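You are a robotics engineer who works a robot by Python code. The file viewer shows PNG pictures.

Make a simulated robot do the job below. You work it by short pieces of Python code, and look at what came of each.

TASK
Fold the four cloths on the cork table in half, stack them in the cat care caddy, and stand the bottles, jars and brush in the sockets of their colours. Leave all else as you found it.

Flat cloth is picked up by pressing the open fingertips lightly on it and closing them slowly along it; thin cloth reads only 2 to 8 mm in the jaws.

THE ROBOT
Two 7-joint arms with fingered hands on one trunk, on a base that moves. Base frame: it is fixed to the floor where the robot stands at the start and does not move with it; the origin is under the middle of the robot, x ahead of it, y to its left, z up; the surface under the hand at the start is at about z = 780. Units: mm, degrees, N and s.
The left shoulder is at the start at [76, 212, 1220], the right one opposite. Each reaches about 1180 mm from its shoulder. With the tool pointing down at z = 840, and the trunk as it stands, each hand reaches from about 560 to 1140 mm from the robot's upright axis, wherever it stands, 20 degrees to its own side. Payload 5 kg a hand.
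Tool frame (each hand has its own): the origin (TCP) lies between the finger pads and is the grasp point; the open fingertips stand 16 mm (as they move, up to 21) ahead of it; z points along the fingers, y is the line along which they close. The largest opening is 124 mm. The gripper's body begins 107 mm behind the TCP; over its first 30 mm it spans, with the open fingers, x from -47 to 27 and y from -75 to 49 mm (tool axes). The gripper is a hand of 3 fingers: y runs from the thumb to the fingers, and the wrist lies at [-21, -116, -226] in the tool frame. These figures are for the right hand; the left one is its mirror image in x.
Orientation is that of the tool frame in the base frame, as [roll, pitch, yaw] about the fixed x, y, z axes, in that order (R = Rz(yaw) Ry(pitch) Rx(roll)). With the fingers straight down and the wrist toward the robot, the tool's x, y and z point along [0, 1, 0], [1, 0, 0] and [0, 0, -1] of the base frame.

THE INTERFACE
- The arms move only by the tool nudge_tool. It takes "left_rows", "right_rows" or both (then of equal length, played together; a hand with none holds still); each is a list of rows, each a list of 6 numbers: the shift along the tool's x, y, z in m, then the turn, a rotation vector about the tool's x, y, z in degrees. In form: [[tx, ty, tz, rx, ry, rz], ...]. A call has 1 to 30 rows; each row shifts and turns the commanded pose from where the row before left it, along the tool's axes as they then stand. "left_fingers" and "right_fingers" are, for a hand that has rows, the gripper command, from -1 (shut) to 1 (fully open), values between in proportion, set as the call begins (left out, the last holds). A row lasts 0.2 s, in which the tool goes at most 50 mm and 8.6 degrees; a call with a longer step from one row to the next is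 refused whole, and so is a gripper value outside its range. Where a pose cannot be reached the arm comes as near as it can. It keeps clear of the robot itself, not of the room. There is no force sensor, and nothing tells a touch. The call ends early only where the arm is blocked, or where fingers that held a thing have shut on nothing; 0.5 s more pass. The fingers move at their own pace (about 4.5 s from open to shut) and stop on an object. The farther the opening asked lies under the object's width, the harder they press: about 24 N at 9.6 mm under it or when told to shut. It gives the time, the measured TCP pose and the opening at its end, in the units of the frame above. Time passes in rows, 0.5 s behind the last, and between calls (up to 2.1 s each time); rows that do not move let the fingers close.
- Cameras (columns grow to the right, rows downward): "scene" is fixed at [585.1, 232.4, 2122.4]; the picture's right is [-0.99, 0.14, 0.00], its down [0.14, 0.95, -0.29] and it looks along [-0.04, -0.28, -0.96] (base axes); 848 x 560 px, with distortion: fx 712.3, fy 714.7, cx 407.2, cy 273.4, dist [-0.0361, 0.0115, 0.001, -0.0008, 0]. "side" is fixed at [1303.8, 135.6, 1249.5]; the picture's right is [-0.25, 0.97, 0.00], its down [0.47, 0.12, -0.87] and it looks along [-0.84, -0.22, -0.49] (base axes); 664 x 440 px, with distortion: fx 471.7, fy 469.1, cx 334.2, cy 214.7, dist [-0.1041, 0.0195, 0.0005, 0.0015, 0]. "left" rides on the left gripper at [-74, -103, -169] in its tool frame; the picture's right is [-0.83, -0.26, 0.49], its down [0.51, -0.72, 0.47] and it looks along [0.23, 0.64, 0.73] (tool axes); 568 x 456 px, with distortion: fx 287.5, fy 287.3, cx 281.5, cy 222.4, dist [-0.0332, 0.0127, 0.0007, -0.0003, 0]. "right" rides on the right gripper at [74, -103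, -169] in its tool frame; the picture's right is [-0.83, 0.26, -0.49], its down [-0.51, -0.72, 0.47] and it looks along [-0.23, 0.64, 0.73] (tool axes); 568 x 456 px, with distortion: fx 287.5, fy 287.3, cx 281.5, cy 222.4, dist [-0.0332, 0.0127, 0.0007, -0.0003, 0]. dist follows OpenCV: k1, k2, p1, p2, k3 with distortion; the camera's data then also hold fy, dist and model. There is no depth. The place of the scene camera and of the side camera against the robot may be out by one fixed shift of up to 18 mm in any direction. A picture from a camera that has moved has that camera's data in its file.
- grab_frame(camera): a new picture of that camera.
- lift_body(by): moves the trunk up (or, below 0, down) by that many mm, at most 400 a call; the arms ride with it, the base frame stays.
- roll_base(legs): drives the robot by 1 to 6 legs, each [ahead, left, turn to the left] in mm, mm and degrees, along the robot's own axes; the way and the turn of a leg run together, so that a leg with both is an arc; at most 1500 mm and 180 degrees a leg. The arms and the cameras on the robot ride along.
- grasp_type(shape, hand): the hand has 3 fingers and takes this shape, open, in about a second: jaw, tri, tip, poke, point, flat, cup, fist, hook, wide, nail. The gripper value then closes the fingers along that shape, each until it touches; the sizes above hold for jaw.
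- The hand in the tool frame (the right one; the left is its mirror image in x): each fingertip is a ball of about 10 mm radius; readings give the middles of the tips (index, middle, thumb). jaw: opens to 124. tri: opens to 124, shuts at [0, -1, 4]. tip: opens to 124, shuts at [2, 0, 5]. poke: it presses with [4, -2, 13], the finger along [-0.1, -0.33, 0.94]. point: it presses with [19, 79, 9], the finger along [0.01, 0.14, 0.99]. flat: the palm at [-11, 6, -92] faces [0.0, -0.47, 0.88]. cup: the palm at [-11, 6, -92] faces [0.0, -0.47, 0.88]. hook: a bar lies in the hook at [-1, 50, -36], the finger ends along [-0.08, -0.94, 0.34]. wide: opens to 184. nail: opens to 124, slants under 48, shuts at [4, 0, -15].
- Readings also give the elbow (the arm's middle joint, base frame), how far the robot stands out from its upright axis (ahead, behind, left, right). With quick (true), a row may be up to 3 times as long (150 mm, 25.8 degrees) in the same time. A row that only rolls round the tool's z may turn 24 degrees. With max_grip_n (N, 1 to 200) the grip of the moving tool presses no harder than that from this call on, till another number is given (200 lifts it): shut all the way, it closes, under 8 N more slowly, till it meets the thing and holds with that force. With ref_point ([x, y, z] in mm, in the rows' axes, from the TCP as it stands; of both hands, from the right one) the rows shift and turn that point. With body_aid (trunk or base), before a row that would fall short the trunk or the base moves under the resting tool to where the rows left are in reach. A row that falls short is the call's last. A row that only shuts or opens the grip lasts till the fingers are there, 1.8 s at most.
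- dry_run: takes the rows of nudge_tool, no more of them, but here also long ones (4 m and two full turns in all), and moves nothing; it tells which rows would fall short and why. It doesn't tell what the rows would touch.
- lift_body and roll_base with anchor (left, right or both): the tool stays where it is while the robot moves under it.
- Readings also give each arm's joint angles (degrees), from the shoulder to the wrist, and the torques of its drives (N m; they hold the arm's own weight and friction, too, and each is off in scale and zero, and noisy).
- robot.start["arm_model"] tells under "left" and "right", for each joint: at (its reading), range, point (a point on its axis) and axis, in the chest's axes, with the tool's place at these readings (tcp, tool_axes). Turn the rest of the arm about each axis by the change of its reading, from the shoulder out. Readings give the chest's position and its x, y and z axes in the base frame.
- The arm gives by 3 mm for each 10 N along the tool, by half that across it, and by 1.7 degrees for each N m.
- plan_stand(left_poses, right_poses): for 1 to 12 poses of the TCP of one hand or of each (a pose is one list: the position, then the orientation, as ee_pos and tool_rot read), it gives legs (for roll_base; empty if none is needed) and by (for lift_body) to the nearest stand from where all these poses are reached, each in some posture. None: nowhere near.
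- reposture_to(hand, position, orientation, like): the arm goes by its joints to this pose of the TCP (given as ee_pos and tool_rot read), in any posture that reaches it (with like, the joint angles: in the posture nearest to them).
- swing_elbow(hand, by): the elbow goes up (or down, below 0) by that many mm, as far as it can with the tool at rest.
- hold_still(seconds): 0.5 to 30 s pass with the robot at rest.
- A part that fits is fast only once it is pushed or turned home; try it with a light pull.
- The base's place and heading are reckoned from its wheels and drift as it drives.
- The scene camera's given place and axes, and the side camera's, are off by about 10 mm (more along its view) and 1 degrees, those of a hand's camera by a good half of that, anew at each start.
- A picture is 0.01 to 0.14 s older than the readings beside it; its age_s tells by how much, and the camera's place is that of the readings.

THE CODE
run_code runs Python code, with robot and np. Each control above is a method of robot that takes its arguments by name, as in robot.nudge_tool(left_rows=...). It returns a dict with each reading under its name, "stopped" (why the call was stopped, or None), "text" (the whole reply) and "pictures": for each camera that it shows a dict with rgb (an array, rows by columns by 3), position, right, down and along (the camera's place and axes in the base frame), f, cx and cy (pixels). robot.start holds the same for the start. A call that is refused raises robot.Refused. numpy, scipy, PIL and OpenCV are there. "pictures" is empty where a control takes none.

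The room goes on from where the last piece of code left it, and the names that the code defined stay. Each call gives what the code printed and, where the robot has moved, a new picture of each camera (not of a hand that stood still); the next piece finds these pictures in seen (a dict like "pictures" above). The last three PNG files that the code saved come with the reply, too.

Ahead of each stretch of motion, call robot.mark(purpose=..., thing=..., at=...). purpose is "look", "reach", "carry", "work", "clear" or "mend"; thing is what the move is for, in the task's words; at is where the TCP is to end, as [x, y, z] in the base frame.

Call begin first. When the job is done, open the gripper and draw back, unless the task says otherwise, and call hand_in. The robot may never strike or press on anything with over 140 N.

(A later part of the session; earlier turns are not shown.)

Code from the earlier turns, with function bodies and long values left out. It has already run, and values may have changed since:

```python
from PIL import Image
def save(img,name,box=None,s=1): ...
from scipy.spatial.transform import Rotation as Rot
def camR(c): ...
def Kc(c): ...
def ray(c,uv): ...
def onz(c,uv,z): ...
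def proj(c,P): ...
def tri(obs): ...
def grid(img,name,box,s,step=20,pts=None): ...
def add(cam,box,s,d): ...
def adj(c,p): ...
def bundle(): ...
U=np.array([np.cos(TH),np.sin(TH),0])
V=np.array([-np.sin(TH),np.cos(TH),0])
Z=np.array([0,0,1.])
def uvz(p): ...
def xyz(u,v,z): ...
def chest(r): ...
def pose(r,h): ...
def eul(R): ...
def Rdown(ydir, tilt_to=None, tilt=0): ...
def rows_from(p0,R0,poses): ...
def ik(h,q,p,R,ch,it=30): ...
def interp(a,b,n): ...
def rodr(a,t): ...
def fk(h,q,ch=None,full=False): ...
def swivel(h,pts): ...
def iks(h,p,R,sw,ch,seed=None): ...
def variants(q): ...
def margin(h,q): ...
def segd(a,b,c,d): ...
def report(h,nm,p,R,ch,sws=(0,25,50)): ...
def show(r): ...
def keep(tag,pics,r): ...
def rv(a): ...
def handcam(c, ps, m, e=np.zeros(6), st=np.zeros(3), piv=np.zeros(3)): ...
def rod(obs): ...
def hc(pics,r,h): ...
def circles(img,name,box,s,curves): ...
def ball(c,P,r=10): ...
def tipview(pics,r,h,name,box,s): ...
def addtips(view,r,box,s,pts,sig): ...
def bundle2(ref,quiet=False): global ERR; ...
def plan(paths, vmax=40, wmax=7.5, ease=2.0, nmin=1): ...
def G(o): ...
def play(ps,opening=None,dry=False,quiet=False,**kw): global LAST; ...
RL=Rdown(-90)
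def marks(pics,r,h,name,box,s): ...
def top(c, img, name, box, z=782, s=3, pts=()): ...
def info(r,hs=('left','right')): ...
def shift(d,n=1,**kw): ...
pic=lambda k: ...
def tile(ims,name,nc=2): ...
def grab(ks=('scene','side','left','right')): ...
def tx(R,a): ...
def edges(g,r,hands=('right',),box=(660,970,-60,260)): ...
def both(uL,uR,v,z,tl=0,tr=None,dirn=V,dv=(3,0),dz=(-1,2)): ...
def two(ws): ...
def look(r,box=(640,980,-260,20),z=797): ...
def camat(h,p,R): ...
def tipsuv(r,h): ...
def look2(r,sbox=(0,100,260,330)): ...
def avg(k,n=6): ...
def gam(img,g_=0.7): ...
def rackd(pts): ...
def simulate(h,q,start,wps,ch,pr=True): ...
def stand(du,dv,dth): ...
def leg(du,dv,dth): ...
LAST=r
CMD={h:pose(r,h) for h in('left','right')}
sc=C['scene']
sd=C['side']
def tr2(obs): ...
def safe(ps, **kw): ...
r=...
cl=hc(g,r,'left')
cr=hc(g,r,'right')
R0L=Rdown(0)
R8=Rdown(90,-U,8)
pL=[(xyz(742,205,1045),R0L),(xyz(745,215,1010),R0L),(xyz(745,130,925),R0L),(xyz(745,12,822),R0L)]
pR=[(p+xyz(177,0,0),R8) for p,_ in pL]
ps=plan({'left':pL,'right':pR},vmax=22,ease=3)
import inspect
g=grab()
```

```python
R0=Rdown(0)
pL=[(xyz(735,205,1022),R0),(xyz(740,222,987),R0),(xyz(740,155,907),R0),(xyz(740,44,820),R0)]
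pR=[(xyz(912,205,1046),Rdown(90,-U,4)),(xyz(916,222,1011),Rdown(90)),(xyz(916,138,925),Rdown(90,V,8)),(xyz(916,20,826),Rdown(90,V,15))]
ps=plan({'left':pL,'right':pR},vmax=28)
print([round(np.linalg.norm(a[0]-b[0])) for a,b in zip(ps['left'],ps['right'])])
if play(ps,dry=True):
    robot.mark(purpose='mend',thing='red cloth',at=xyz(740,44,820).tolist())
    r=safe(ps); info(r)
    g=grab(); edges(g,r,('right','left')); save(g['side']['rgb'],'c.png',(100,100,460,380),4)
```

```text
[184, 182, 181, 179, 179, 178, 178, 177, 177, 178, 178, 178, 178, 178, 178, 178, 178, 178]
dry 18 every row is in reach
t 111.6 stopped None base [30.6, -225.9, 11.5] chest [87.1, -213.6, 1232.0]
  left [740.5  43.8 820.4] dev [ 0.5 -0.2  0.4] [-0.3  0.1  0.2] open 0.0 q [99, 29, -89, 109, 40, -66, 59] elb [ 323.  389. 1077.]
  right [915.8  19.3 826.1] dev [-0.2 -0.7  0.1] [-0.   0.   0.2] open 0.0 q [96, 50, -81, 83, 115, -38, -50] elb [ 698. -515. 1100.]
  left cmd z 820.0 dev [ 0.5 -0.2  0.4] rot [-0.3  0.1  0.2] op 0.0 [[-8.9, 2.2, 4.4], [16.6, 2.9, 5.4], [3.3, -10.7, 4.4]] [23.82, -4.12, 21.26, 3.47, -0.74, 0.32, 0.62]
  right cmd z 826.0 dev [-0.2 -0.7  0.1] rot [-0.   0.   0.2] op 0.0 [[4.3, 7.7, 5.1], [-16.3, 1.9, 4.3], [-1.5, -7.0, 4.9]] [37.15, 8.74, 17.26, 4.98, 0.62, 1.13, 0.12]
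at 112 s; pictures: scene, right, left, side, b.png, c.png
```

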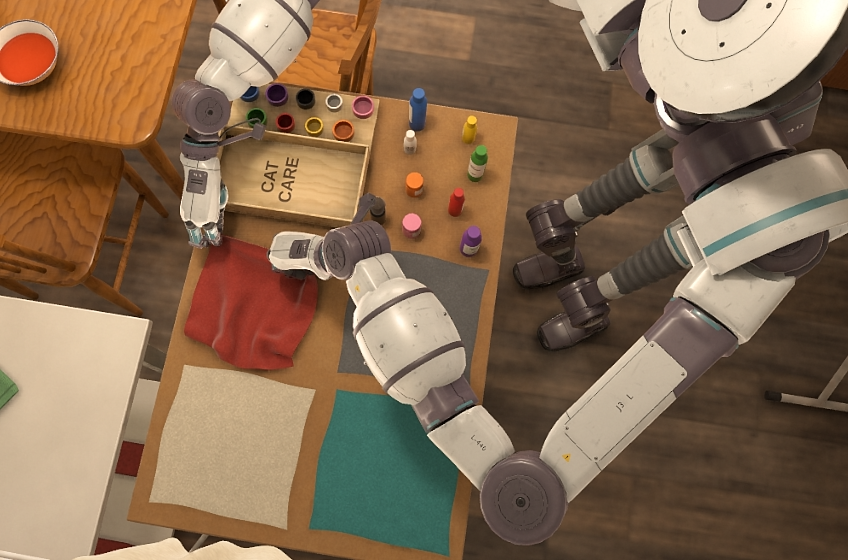

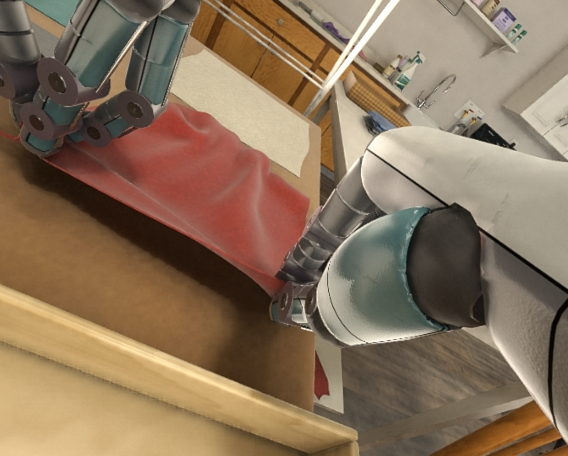

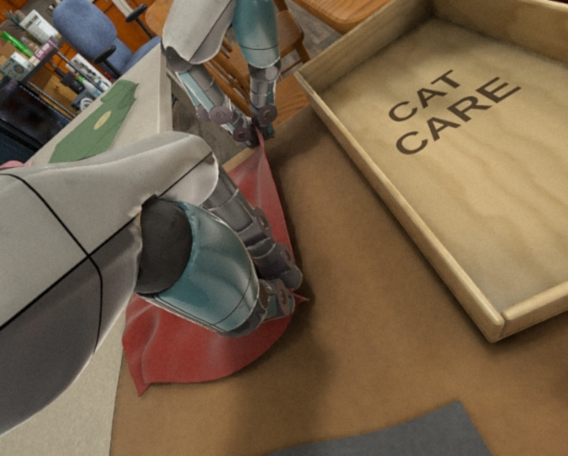

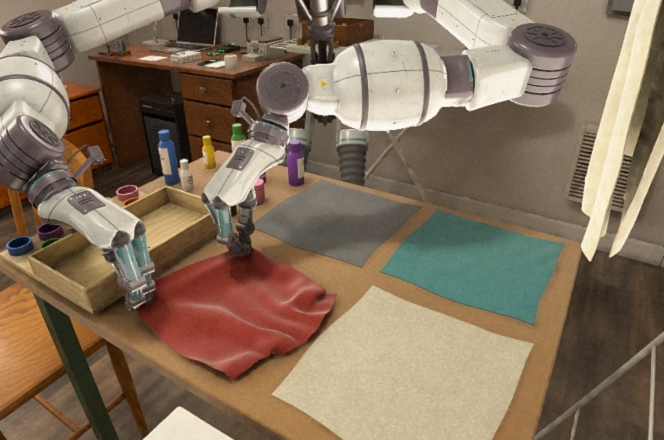

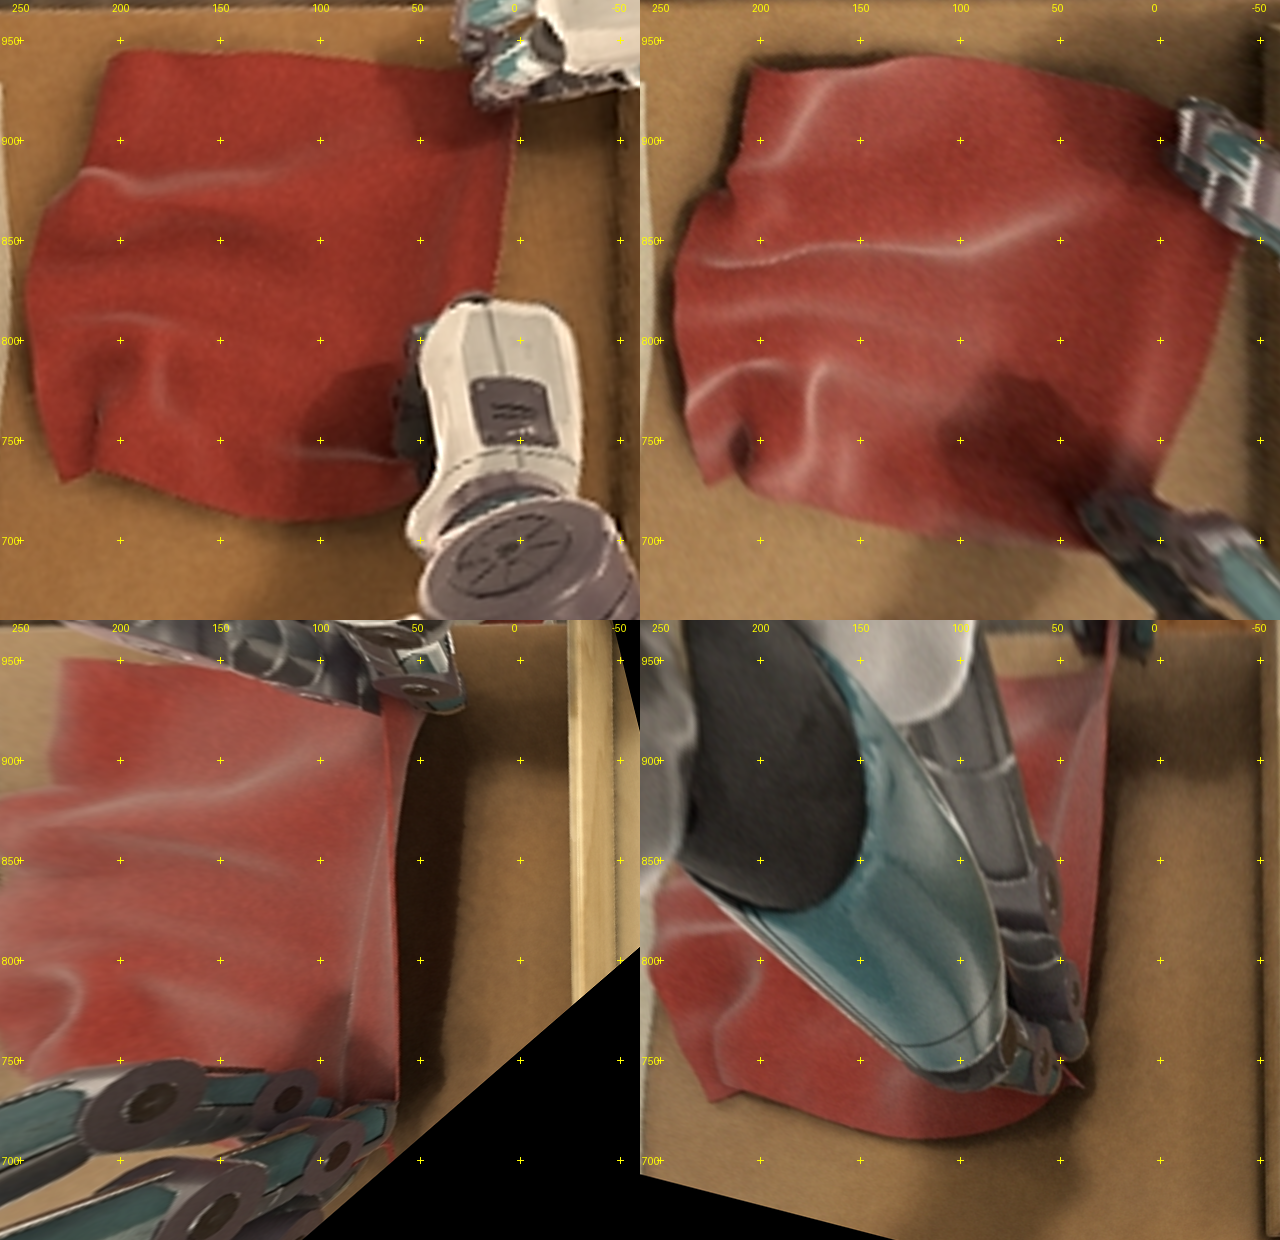

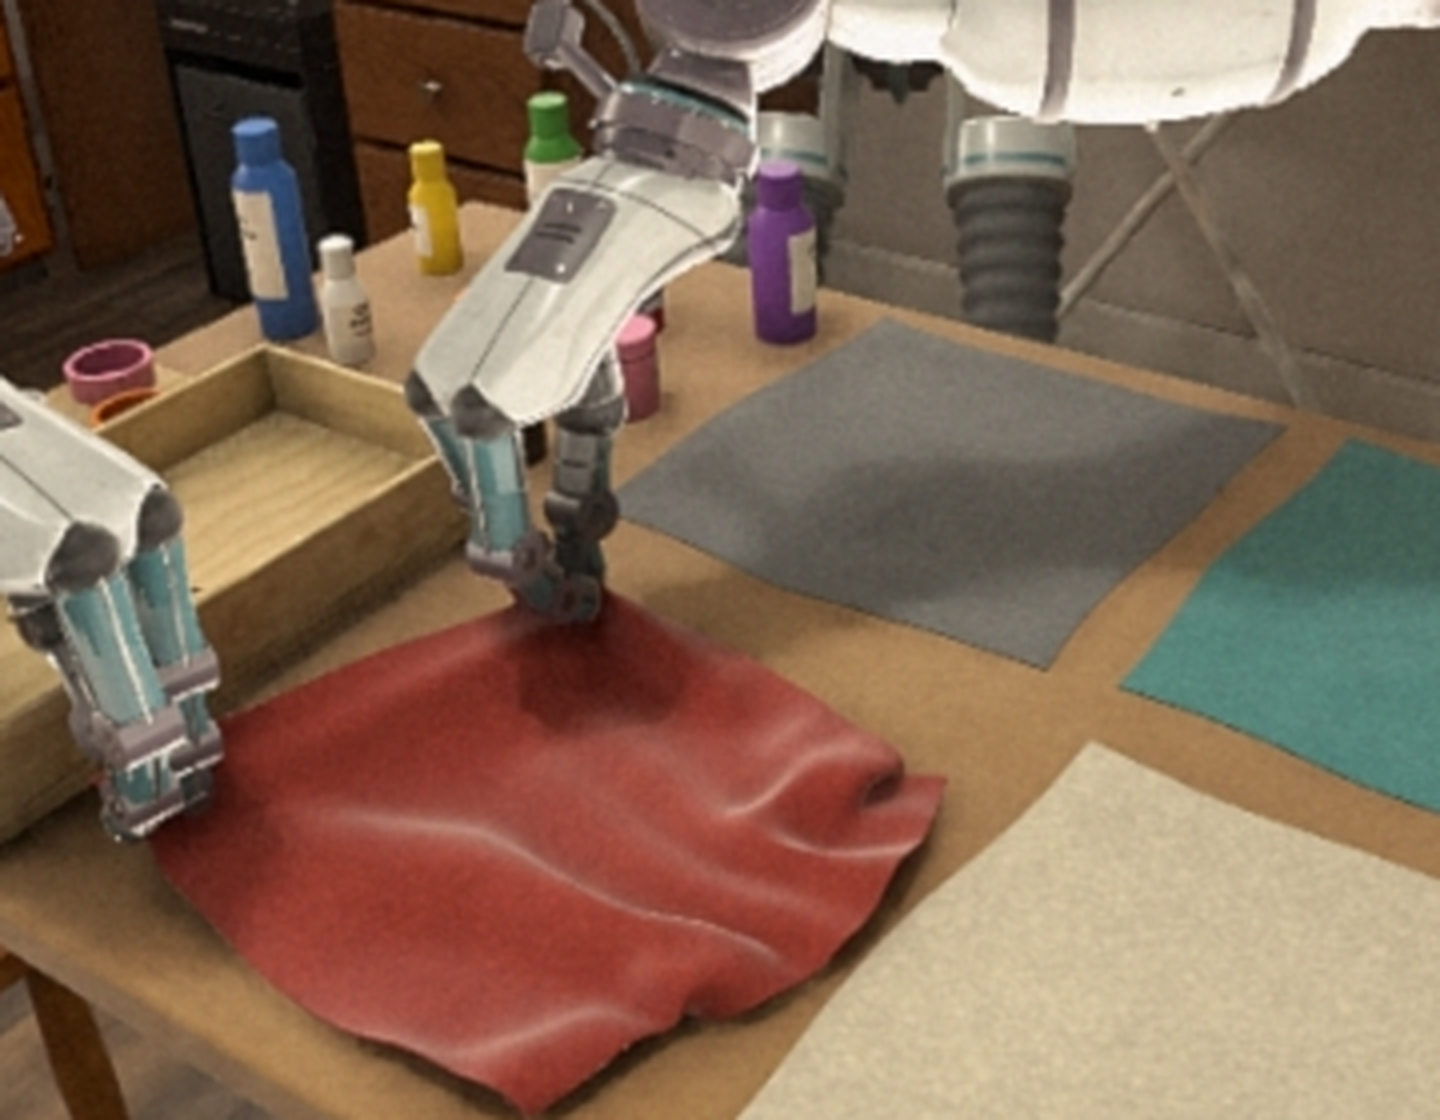

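```python
pa=plan({'left':[(xyz(732,44,848),Rdown(-15)),(xyz(716,40,858),RL)]},vmax=30)
q=simulate('left',np.array(LAST['left_joint angles'] if 'left_joint angles' in LAST else [99,29,-89,109,40,-66,59],float),CMD['left'],[('up',(xyz(716,40,858),RL)),('dn',(xyz(716,30,795),RL))],chest(LAST))
if play(pa,dry=True):
    robot.mark(purpose='mend',thing='red cloth',at=xyz(716,40,858).tolist())
    r=safe({'left':[CMD['left']]},opening=36,quiet=True)
    r=safe(pa); info(r)
    g=grab(); edges(g,r,('right','left')); save(g['side']['rgb'],'c.png',(100,100,460,380),4)
```

```text
left up [105.  26. -88.  89. 111. -66. -63.] err 0.0 elbow [ 357.  380. 1123.] rack 181
left dn [101.  25. -90.  87. 108. -63. -66.] err 0.0 elbow [ 360.  367. 1091.] rack 204
dry 15 every row is in reach
t 116.4 stopped None base [30.6, -225.9, 11.5] chest [87.3, -213.6, 1231.8]
  left [716.1  39.3 858.2] dev [ 0.1 -0.7  0.2] [-0.2 -0.1  0.1] open 36.1 q [104, 26, -86, 89, 110, -68, -63] elb [ 356.  379. 1114.]
  right [916.   19.2 826. ] dev [ 0.  -0.8  0. ] [0.1 0.1 0.2] open 0.0 q [96, 50, -81, 83, 115, -38, -50] elb [ 698. -515. 1100.]
  left cmd z 858.0 dev [ 0.1 -0.7  0.2] rot [-0.2 -0.1  0.1] op 36.1 [[-8.6, 27.1, 5.4], [15.7, 28.1, 4.7], [0.0, -29.1, 4.0]] [28.54, -5.44, 23.0, 1.9, 0.81, 0.32, 0.74]
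  right cmd z 826.0 dev [ 0.  -0.8  0. ] rot [0.1 0.1 0.2] op 0.0 [[4.2, 7.7, 4.9], [-16.3, 1.9, 4.3], [-1.5, -7.0, 4.9]] [35.86, 7.81, 17.14, 5.54, 1.04, 0.84, 0.15]
at 116 s; pictures: scene, left, side, b.png, c.png
```

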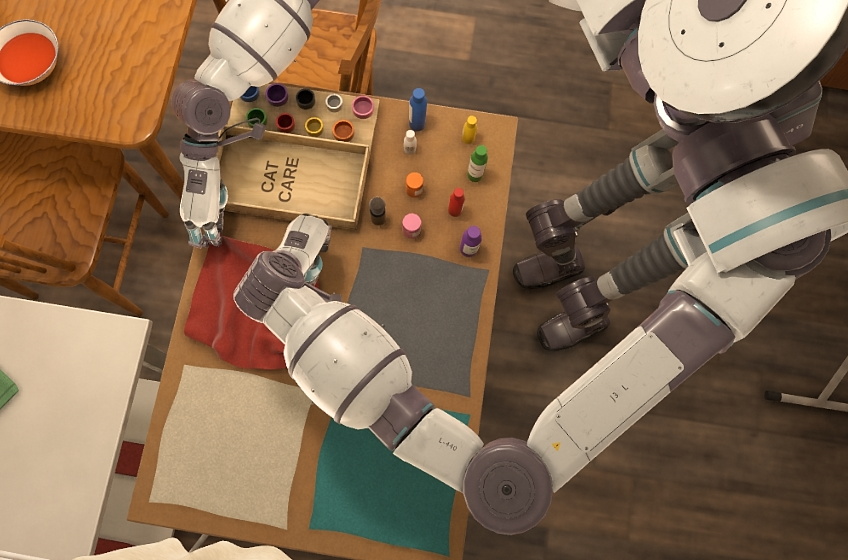

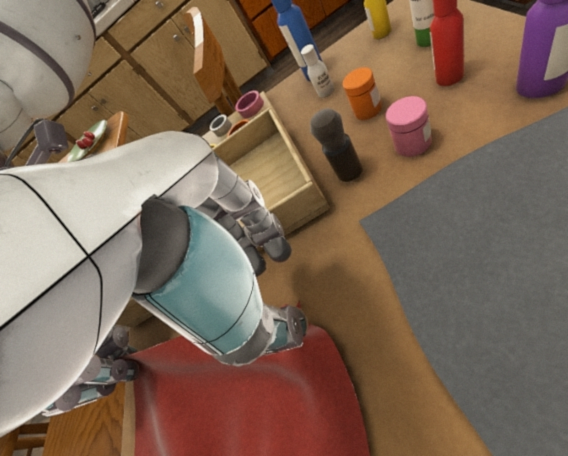

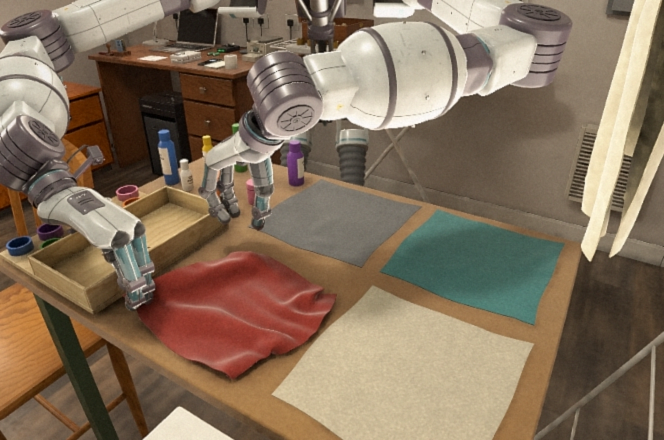

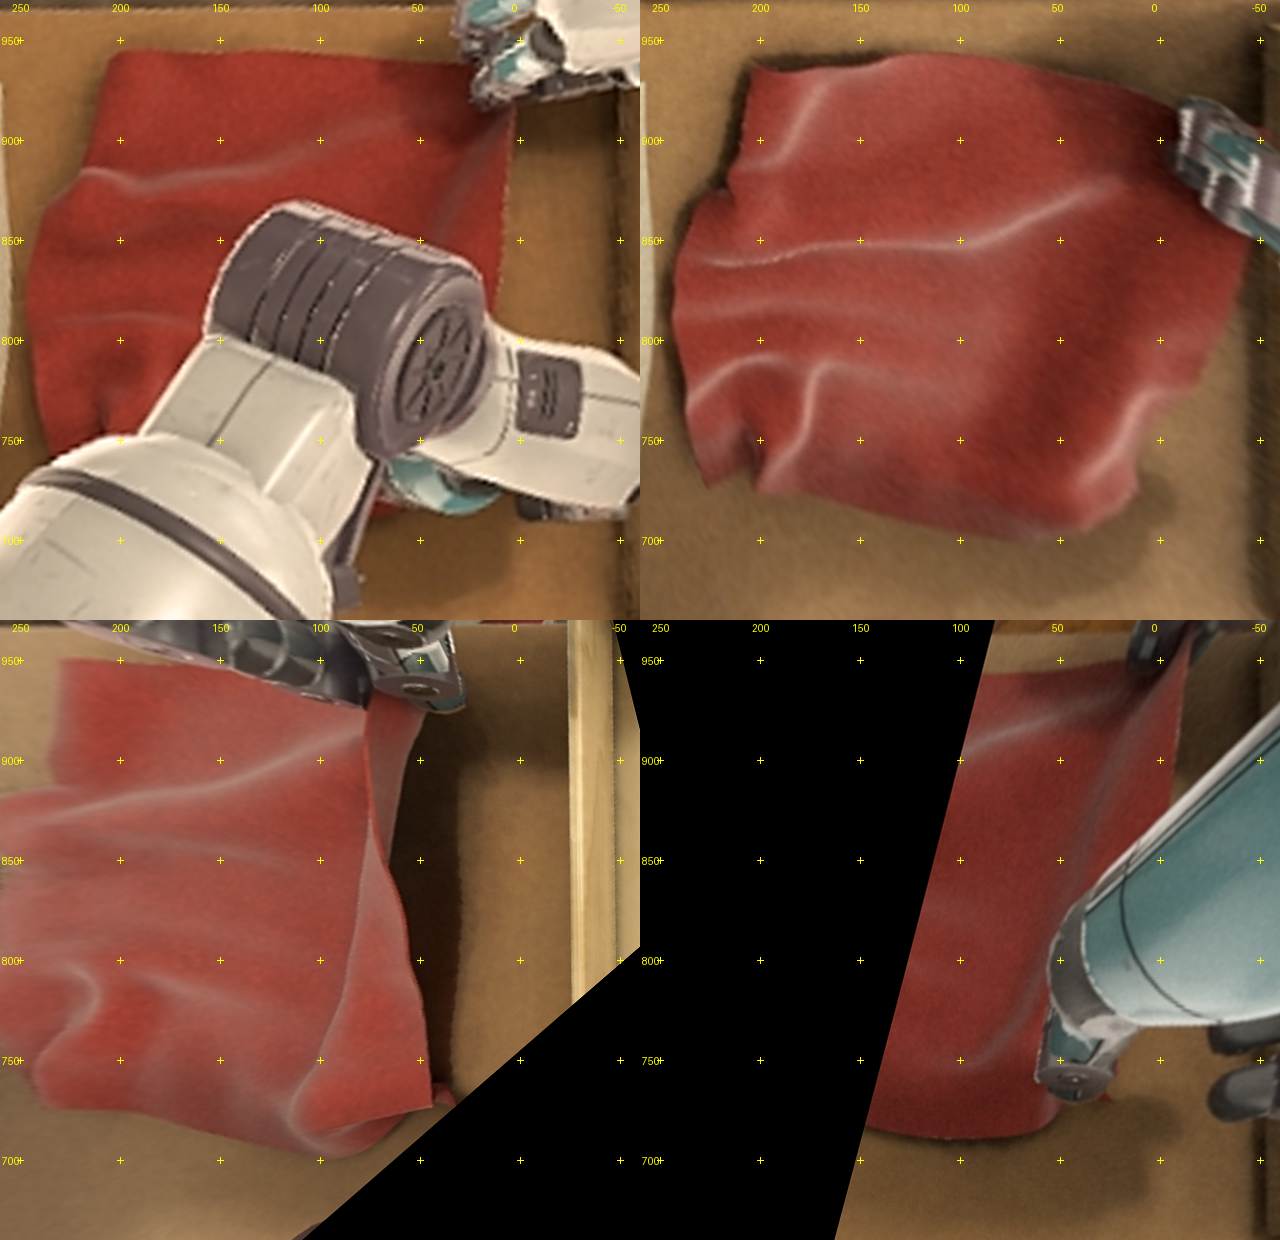

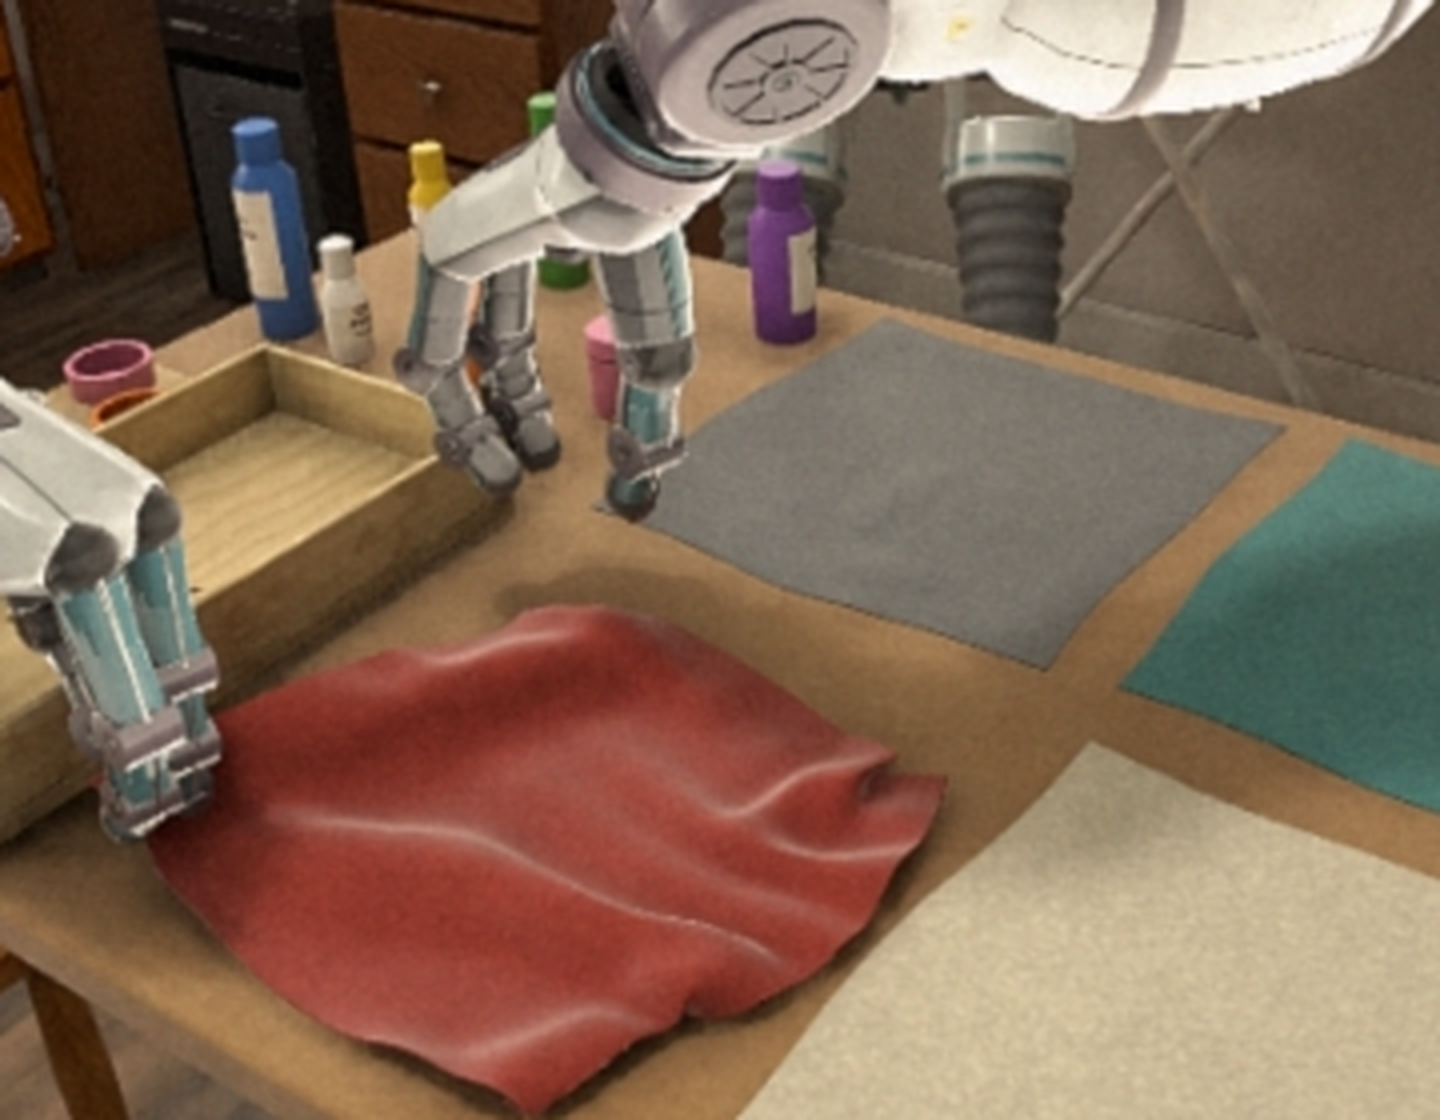

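```python
a=avg('right');b=avg('left');s_=avg('side');c_=avg('scene')
save(a['rgb'],'a.png',(0,60,330,340),4.5)
save(b['rgb'],'b.png',(100,260,400,456),5)
save(s_['rgb'],'c.png',(120,220,300,320),8)
```

```text
at 116 s; pictures: a.png, b.png, c.png
```

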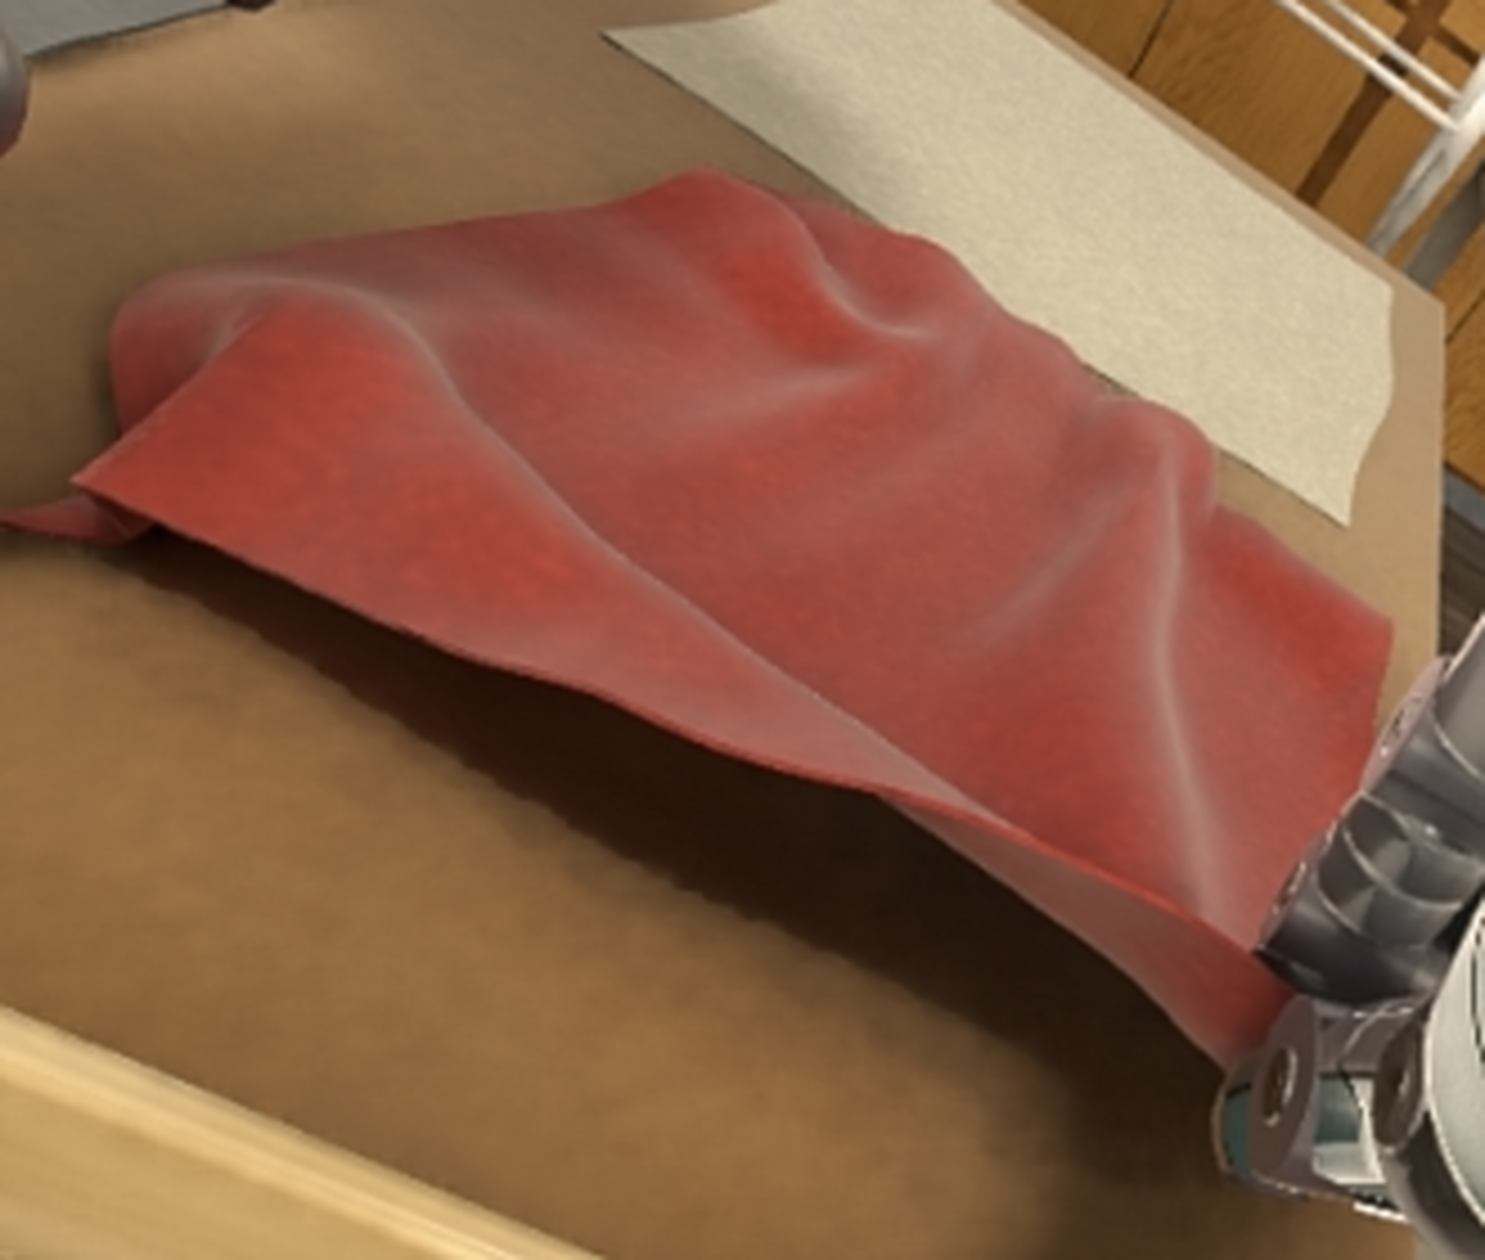

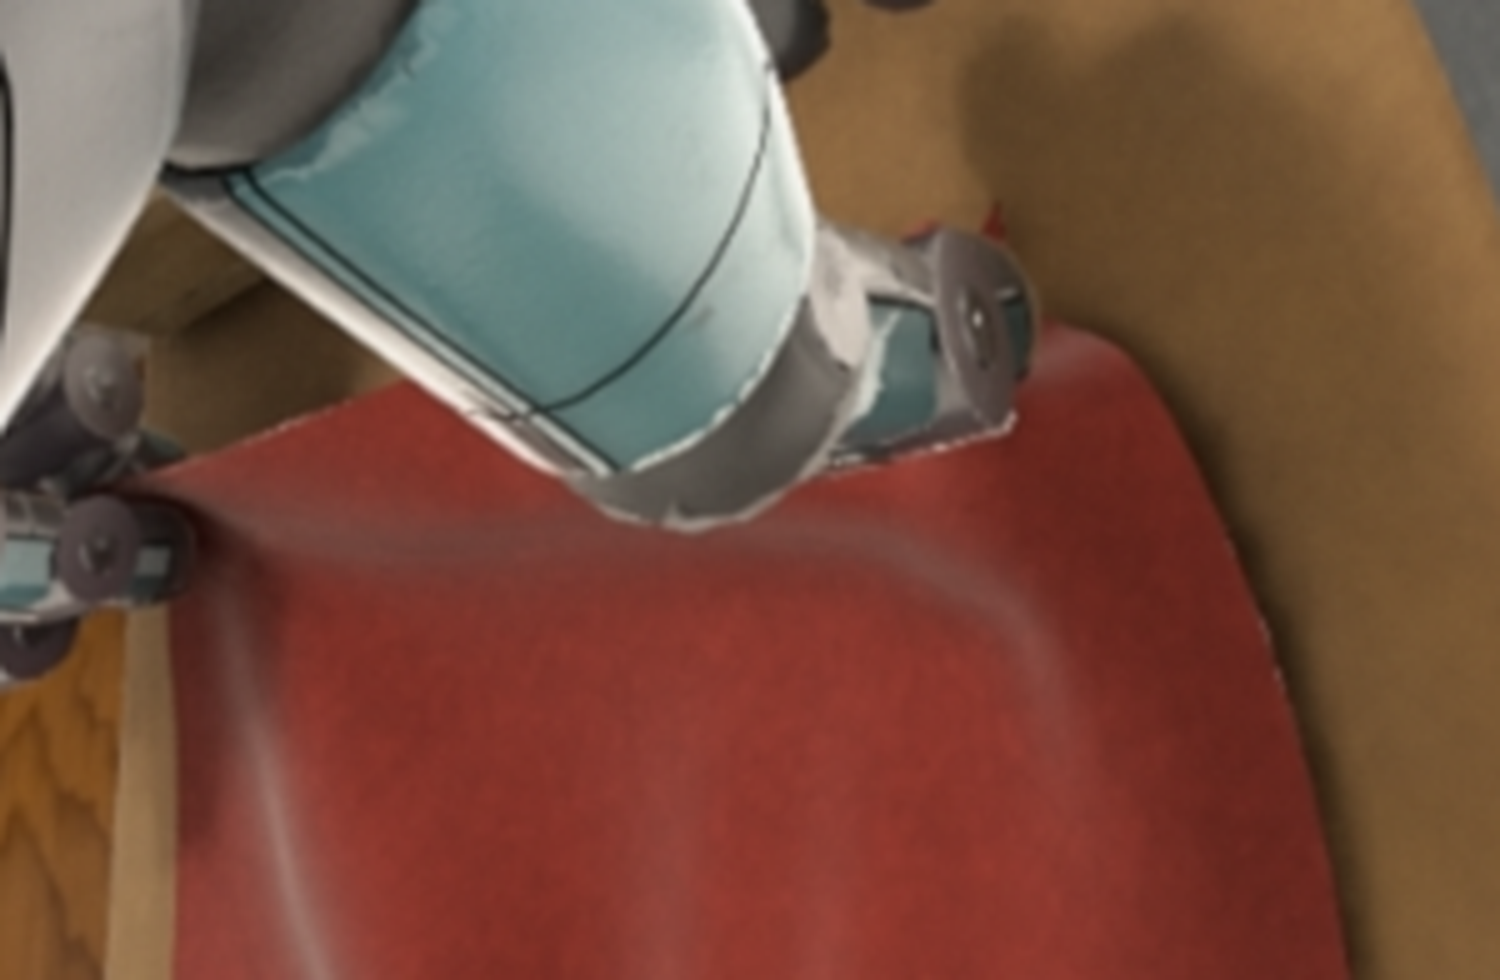

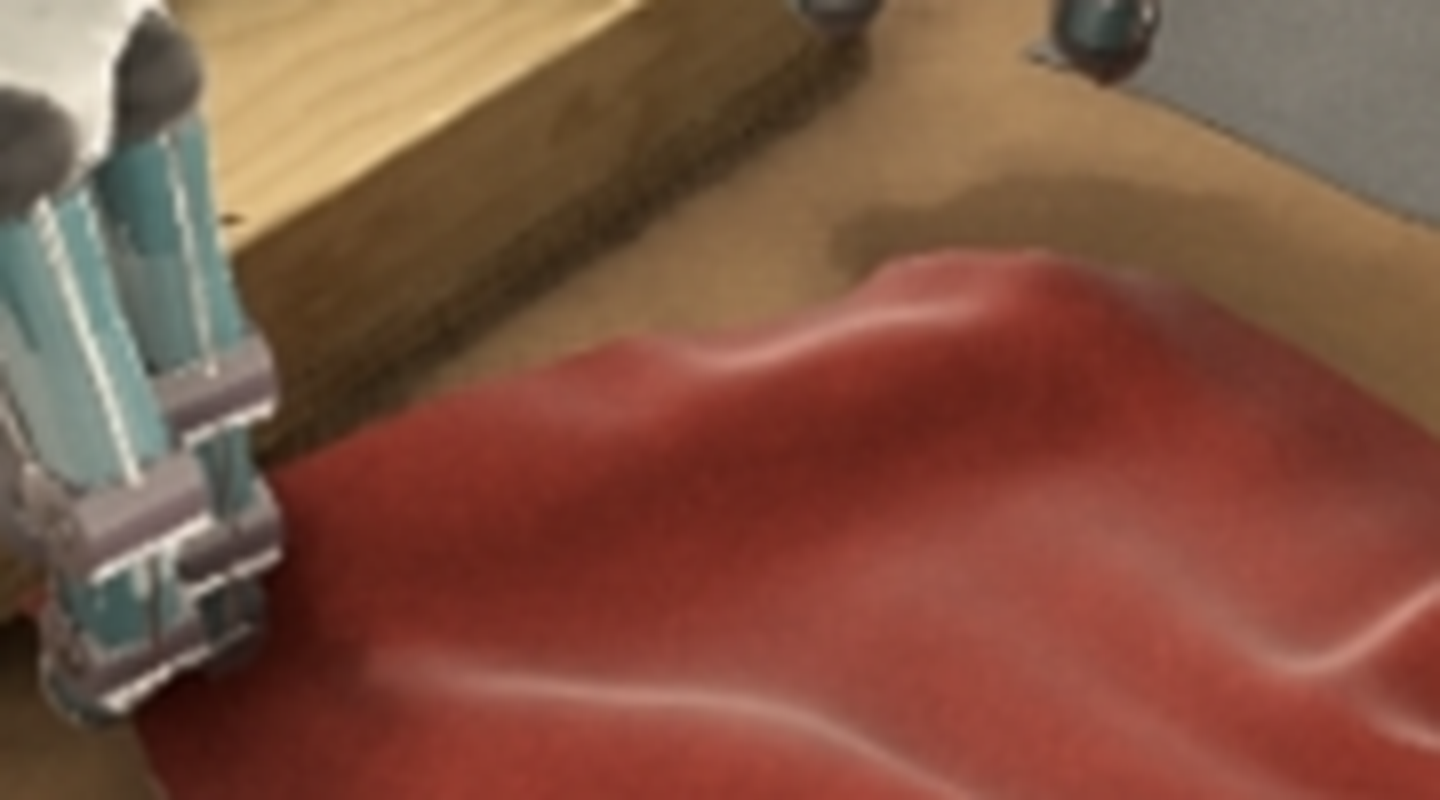

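```python
g={'right':a,'left':b}
cr=hc(g,r,'right'); cl=hc(g,r,'left')
def T3(*obs):
    A=np.zeros((3,3));B=np.zeros(3);L=[]
    for c,px in obs:
        d=ray(c,np.array(px,float)); d=np.asarray(d).ravel()[-3:] if np.ndim(d)>1 else d
        d=d/np.linalg.norm(d); M=np.eye(3)-np.outer(d,d); A+=M; B+=M@c['position']; L.append((M,c['position']))
    P=np.linalg.solve(A,B); return uvz(P).round(1),[round(float(np.linalg.norm(M@(P-o))),1) for M,o in L]
print('tip',T3((cr,(-0.5,175.3)),(cl,(299.2,300.2))))
print('kink',T3((cr,(15.6,166.7)),(cl,(286.6,303.6))),T3((cr,(15.6,166.7)),(sd,(199,261.7))))
print('zfold', uvz(onz(cr,(28.5,178.8),783)), 'near edge',uvz(onz(cr,(25,150),783)))
```

```text
tip (array([729. ,  27.5, 786.4]), [1.8, 1.8])
kink (array([737.1,  29.7, 797.7]), [1.1, 1.1]) (array([773.8,   5. , 811.4]), [21.8, 21.8])
zfold [739.   39.1 783. ] near edge [719.9  59.7 783. ]
at 116 s; pictures: none, as the robot has not moved
```

```python
tp=np.array([15.7,28.1,4.7])
Rp=Rot.from_rotvec(np.cross(-Z,-U)*np.radians(6)).as_matrix()@Rdown(-90,V,10)
for t in LAST['left_fingertips']: print(uvz(Rp@(np.array(t)-tp)).round(1))
def tipat(u,v,z): return (xyz(u,v,z)-Rp@tp,Rp)
pa=plan({'left':[tipat(712,20,815),tipat(716,22,800),tipat(732,28.5,797.5),tipat(733,29,789)]},vmax=14,ease=1.5)
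if play(pa,dry=True):
    robot.mark(purpose='mend',thing='red cloth',at=pa['left'][-1][0].tolist())
    r=safe(pa); info(r,('left',))
    g=grab(); save(g['right']['rgb'],'a.png',(0,60,330,340),4); save(g['left']['rgb'],'b.png',(130,150,430,400),4.5); save(g['side']['rgb'],'c.png',(120,190,330,320),6)
```

```text
[-24.2   1.1   2. ]
[0. 0. 0.]
[-14.5  56.2  12.2]
dry 8 every row is in reach
t 118.5 stopped None base [30.6, -225.9, 11.5] chest [86.9, -213.6, 1231.6]
  left [718.6  55.  801.7] dev [ 0.2 -0.8  1.6] [0.1 0.2 0.1] open 36.5 q [105, 21, -92, 83, 105, -72, -60] elb [ 387.  349. 1112.]
  right [915.8  19.  826.3] dev [-0.2 -1.   0.3] [0.1 0.  0.2] open 0.0 q [96, 50, -81, 83, 115, -38, -50] elb [ 698. -515. 1100.]
  left cmd z 800.1 dev [ 0.2 -0.8  1.6] rot [0.1 0.2 0.1] op 36.5 [[-8.6, 27.1, 5.4], [15.7, 28.1, 4.7], [0.0, -29.1, 4.0]] [27.17, -5.63, 20.56, 1.36, 0.64, -0.07, 0.83]
at 119 s; pictures: scene, left, side, a.png, b.png, c.png
```

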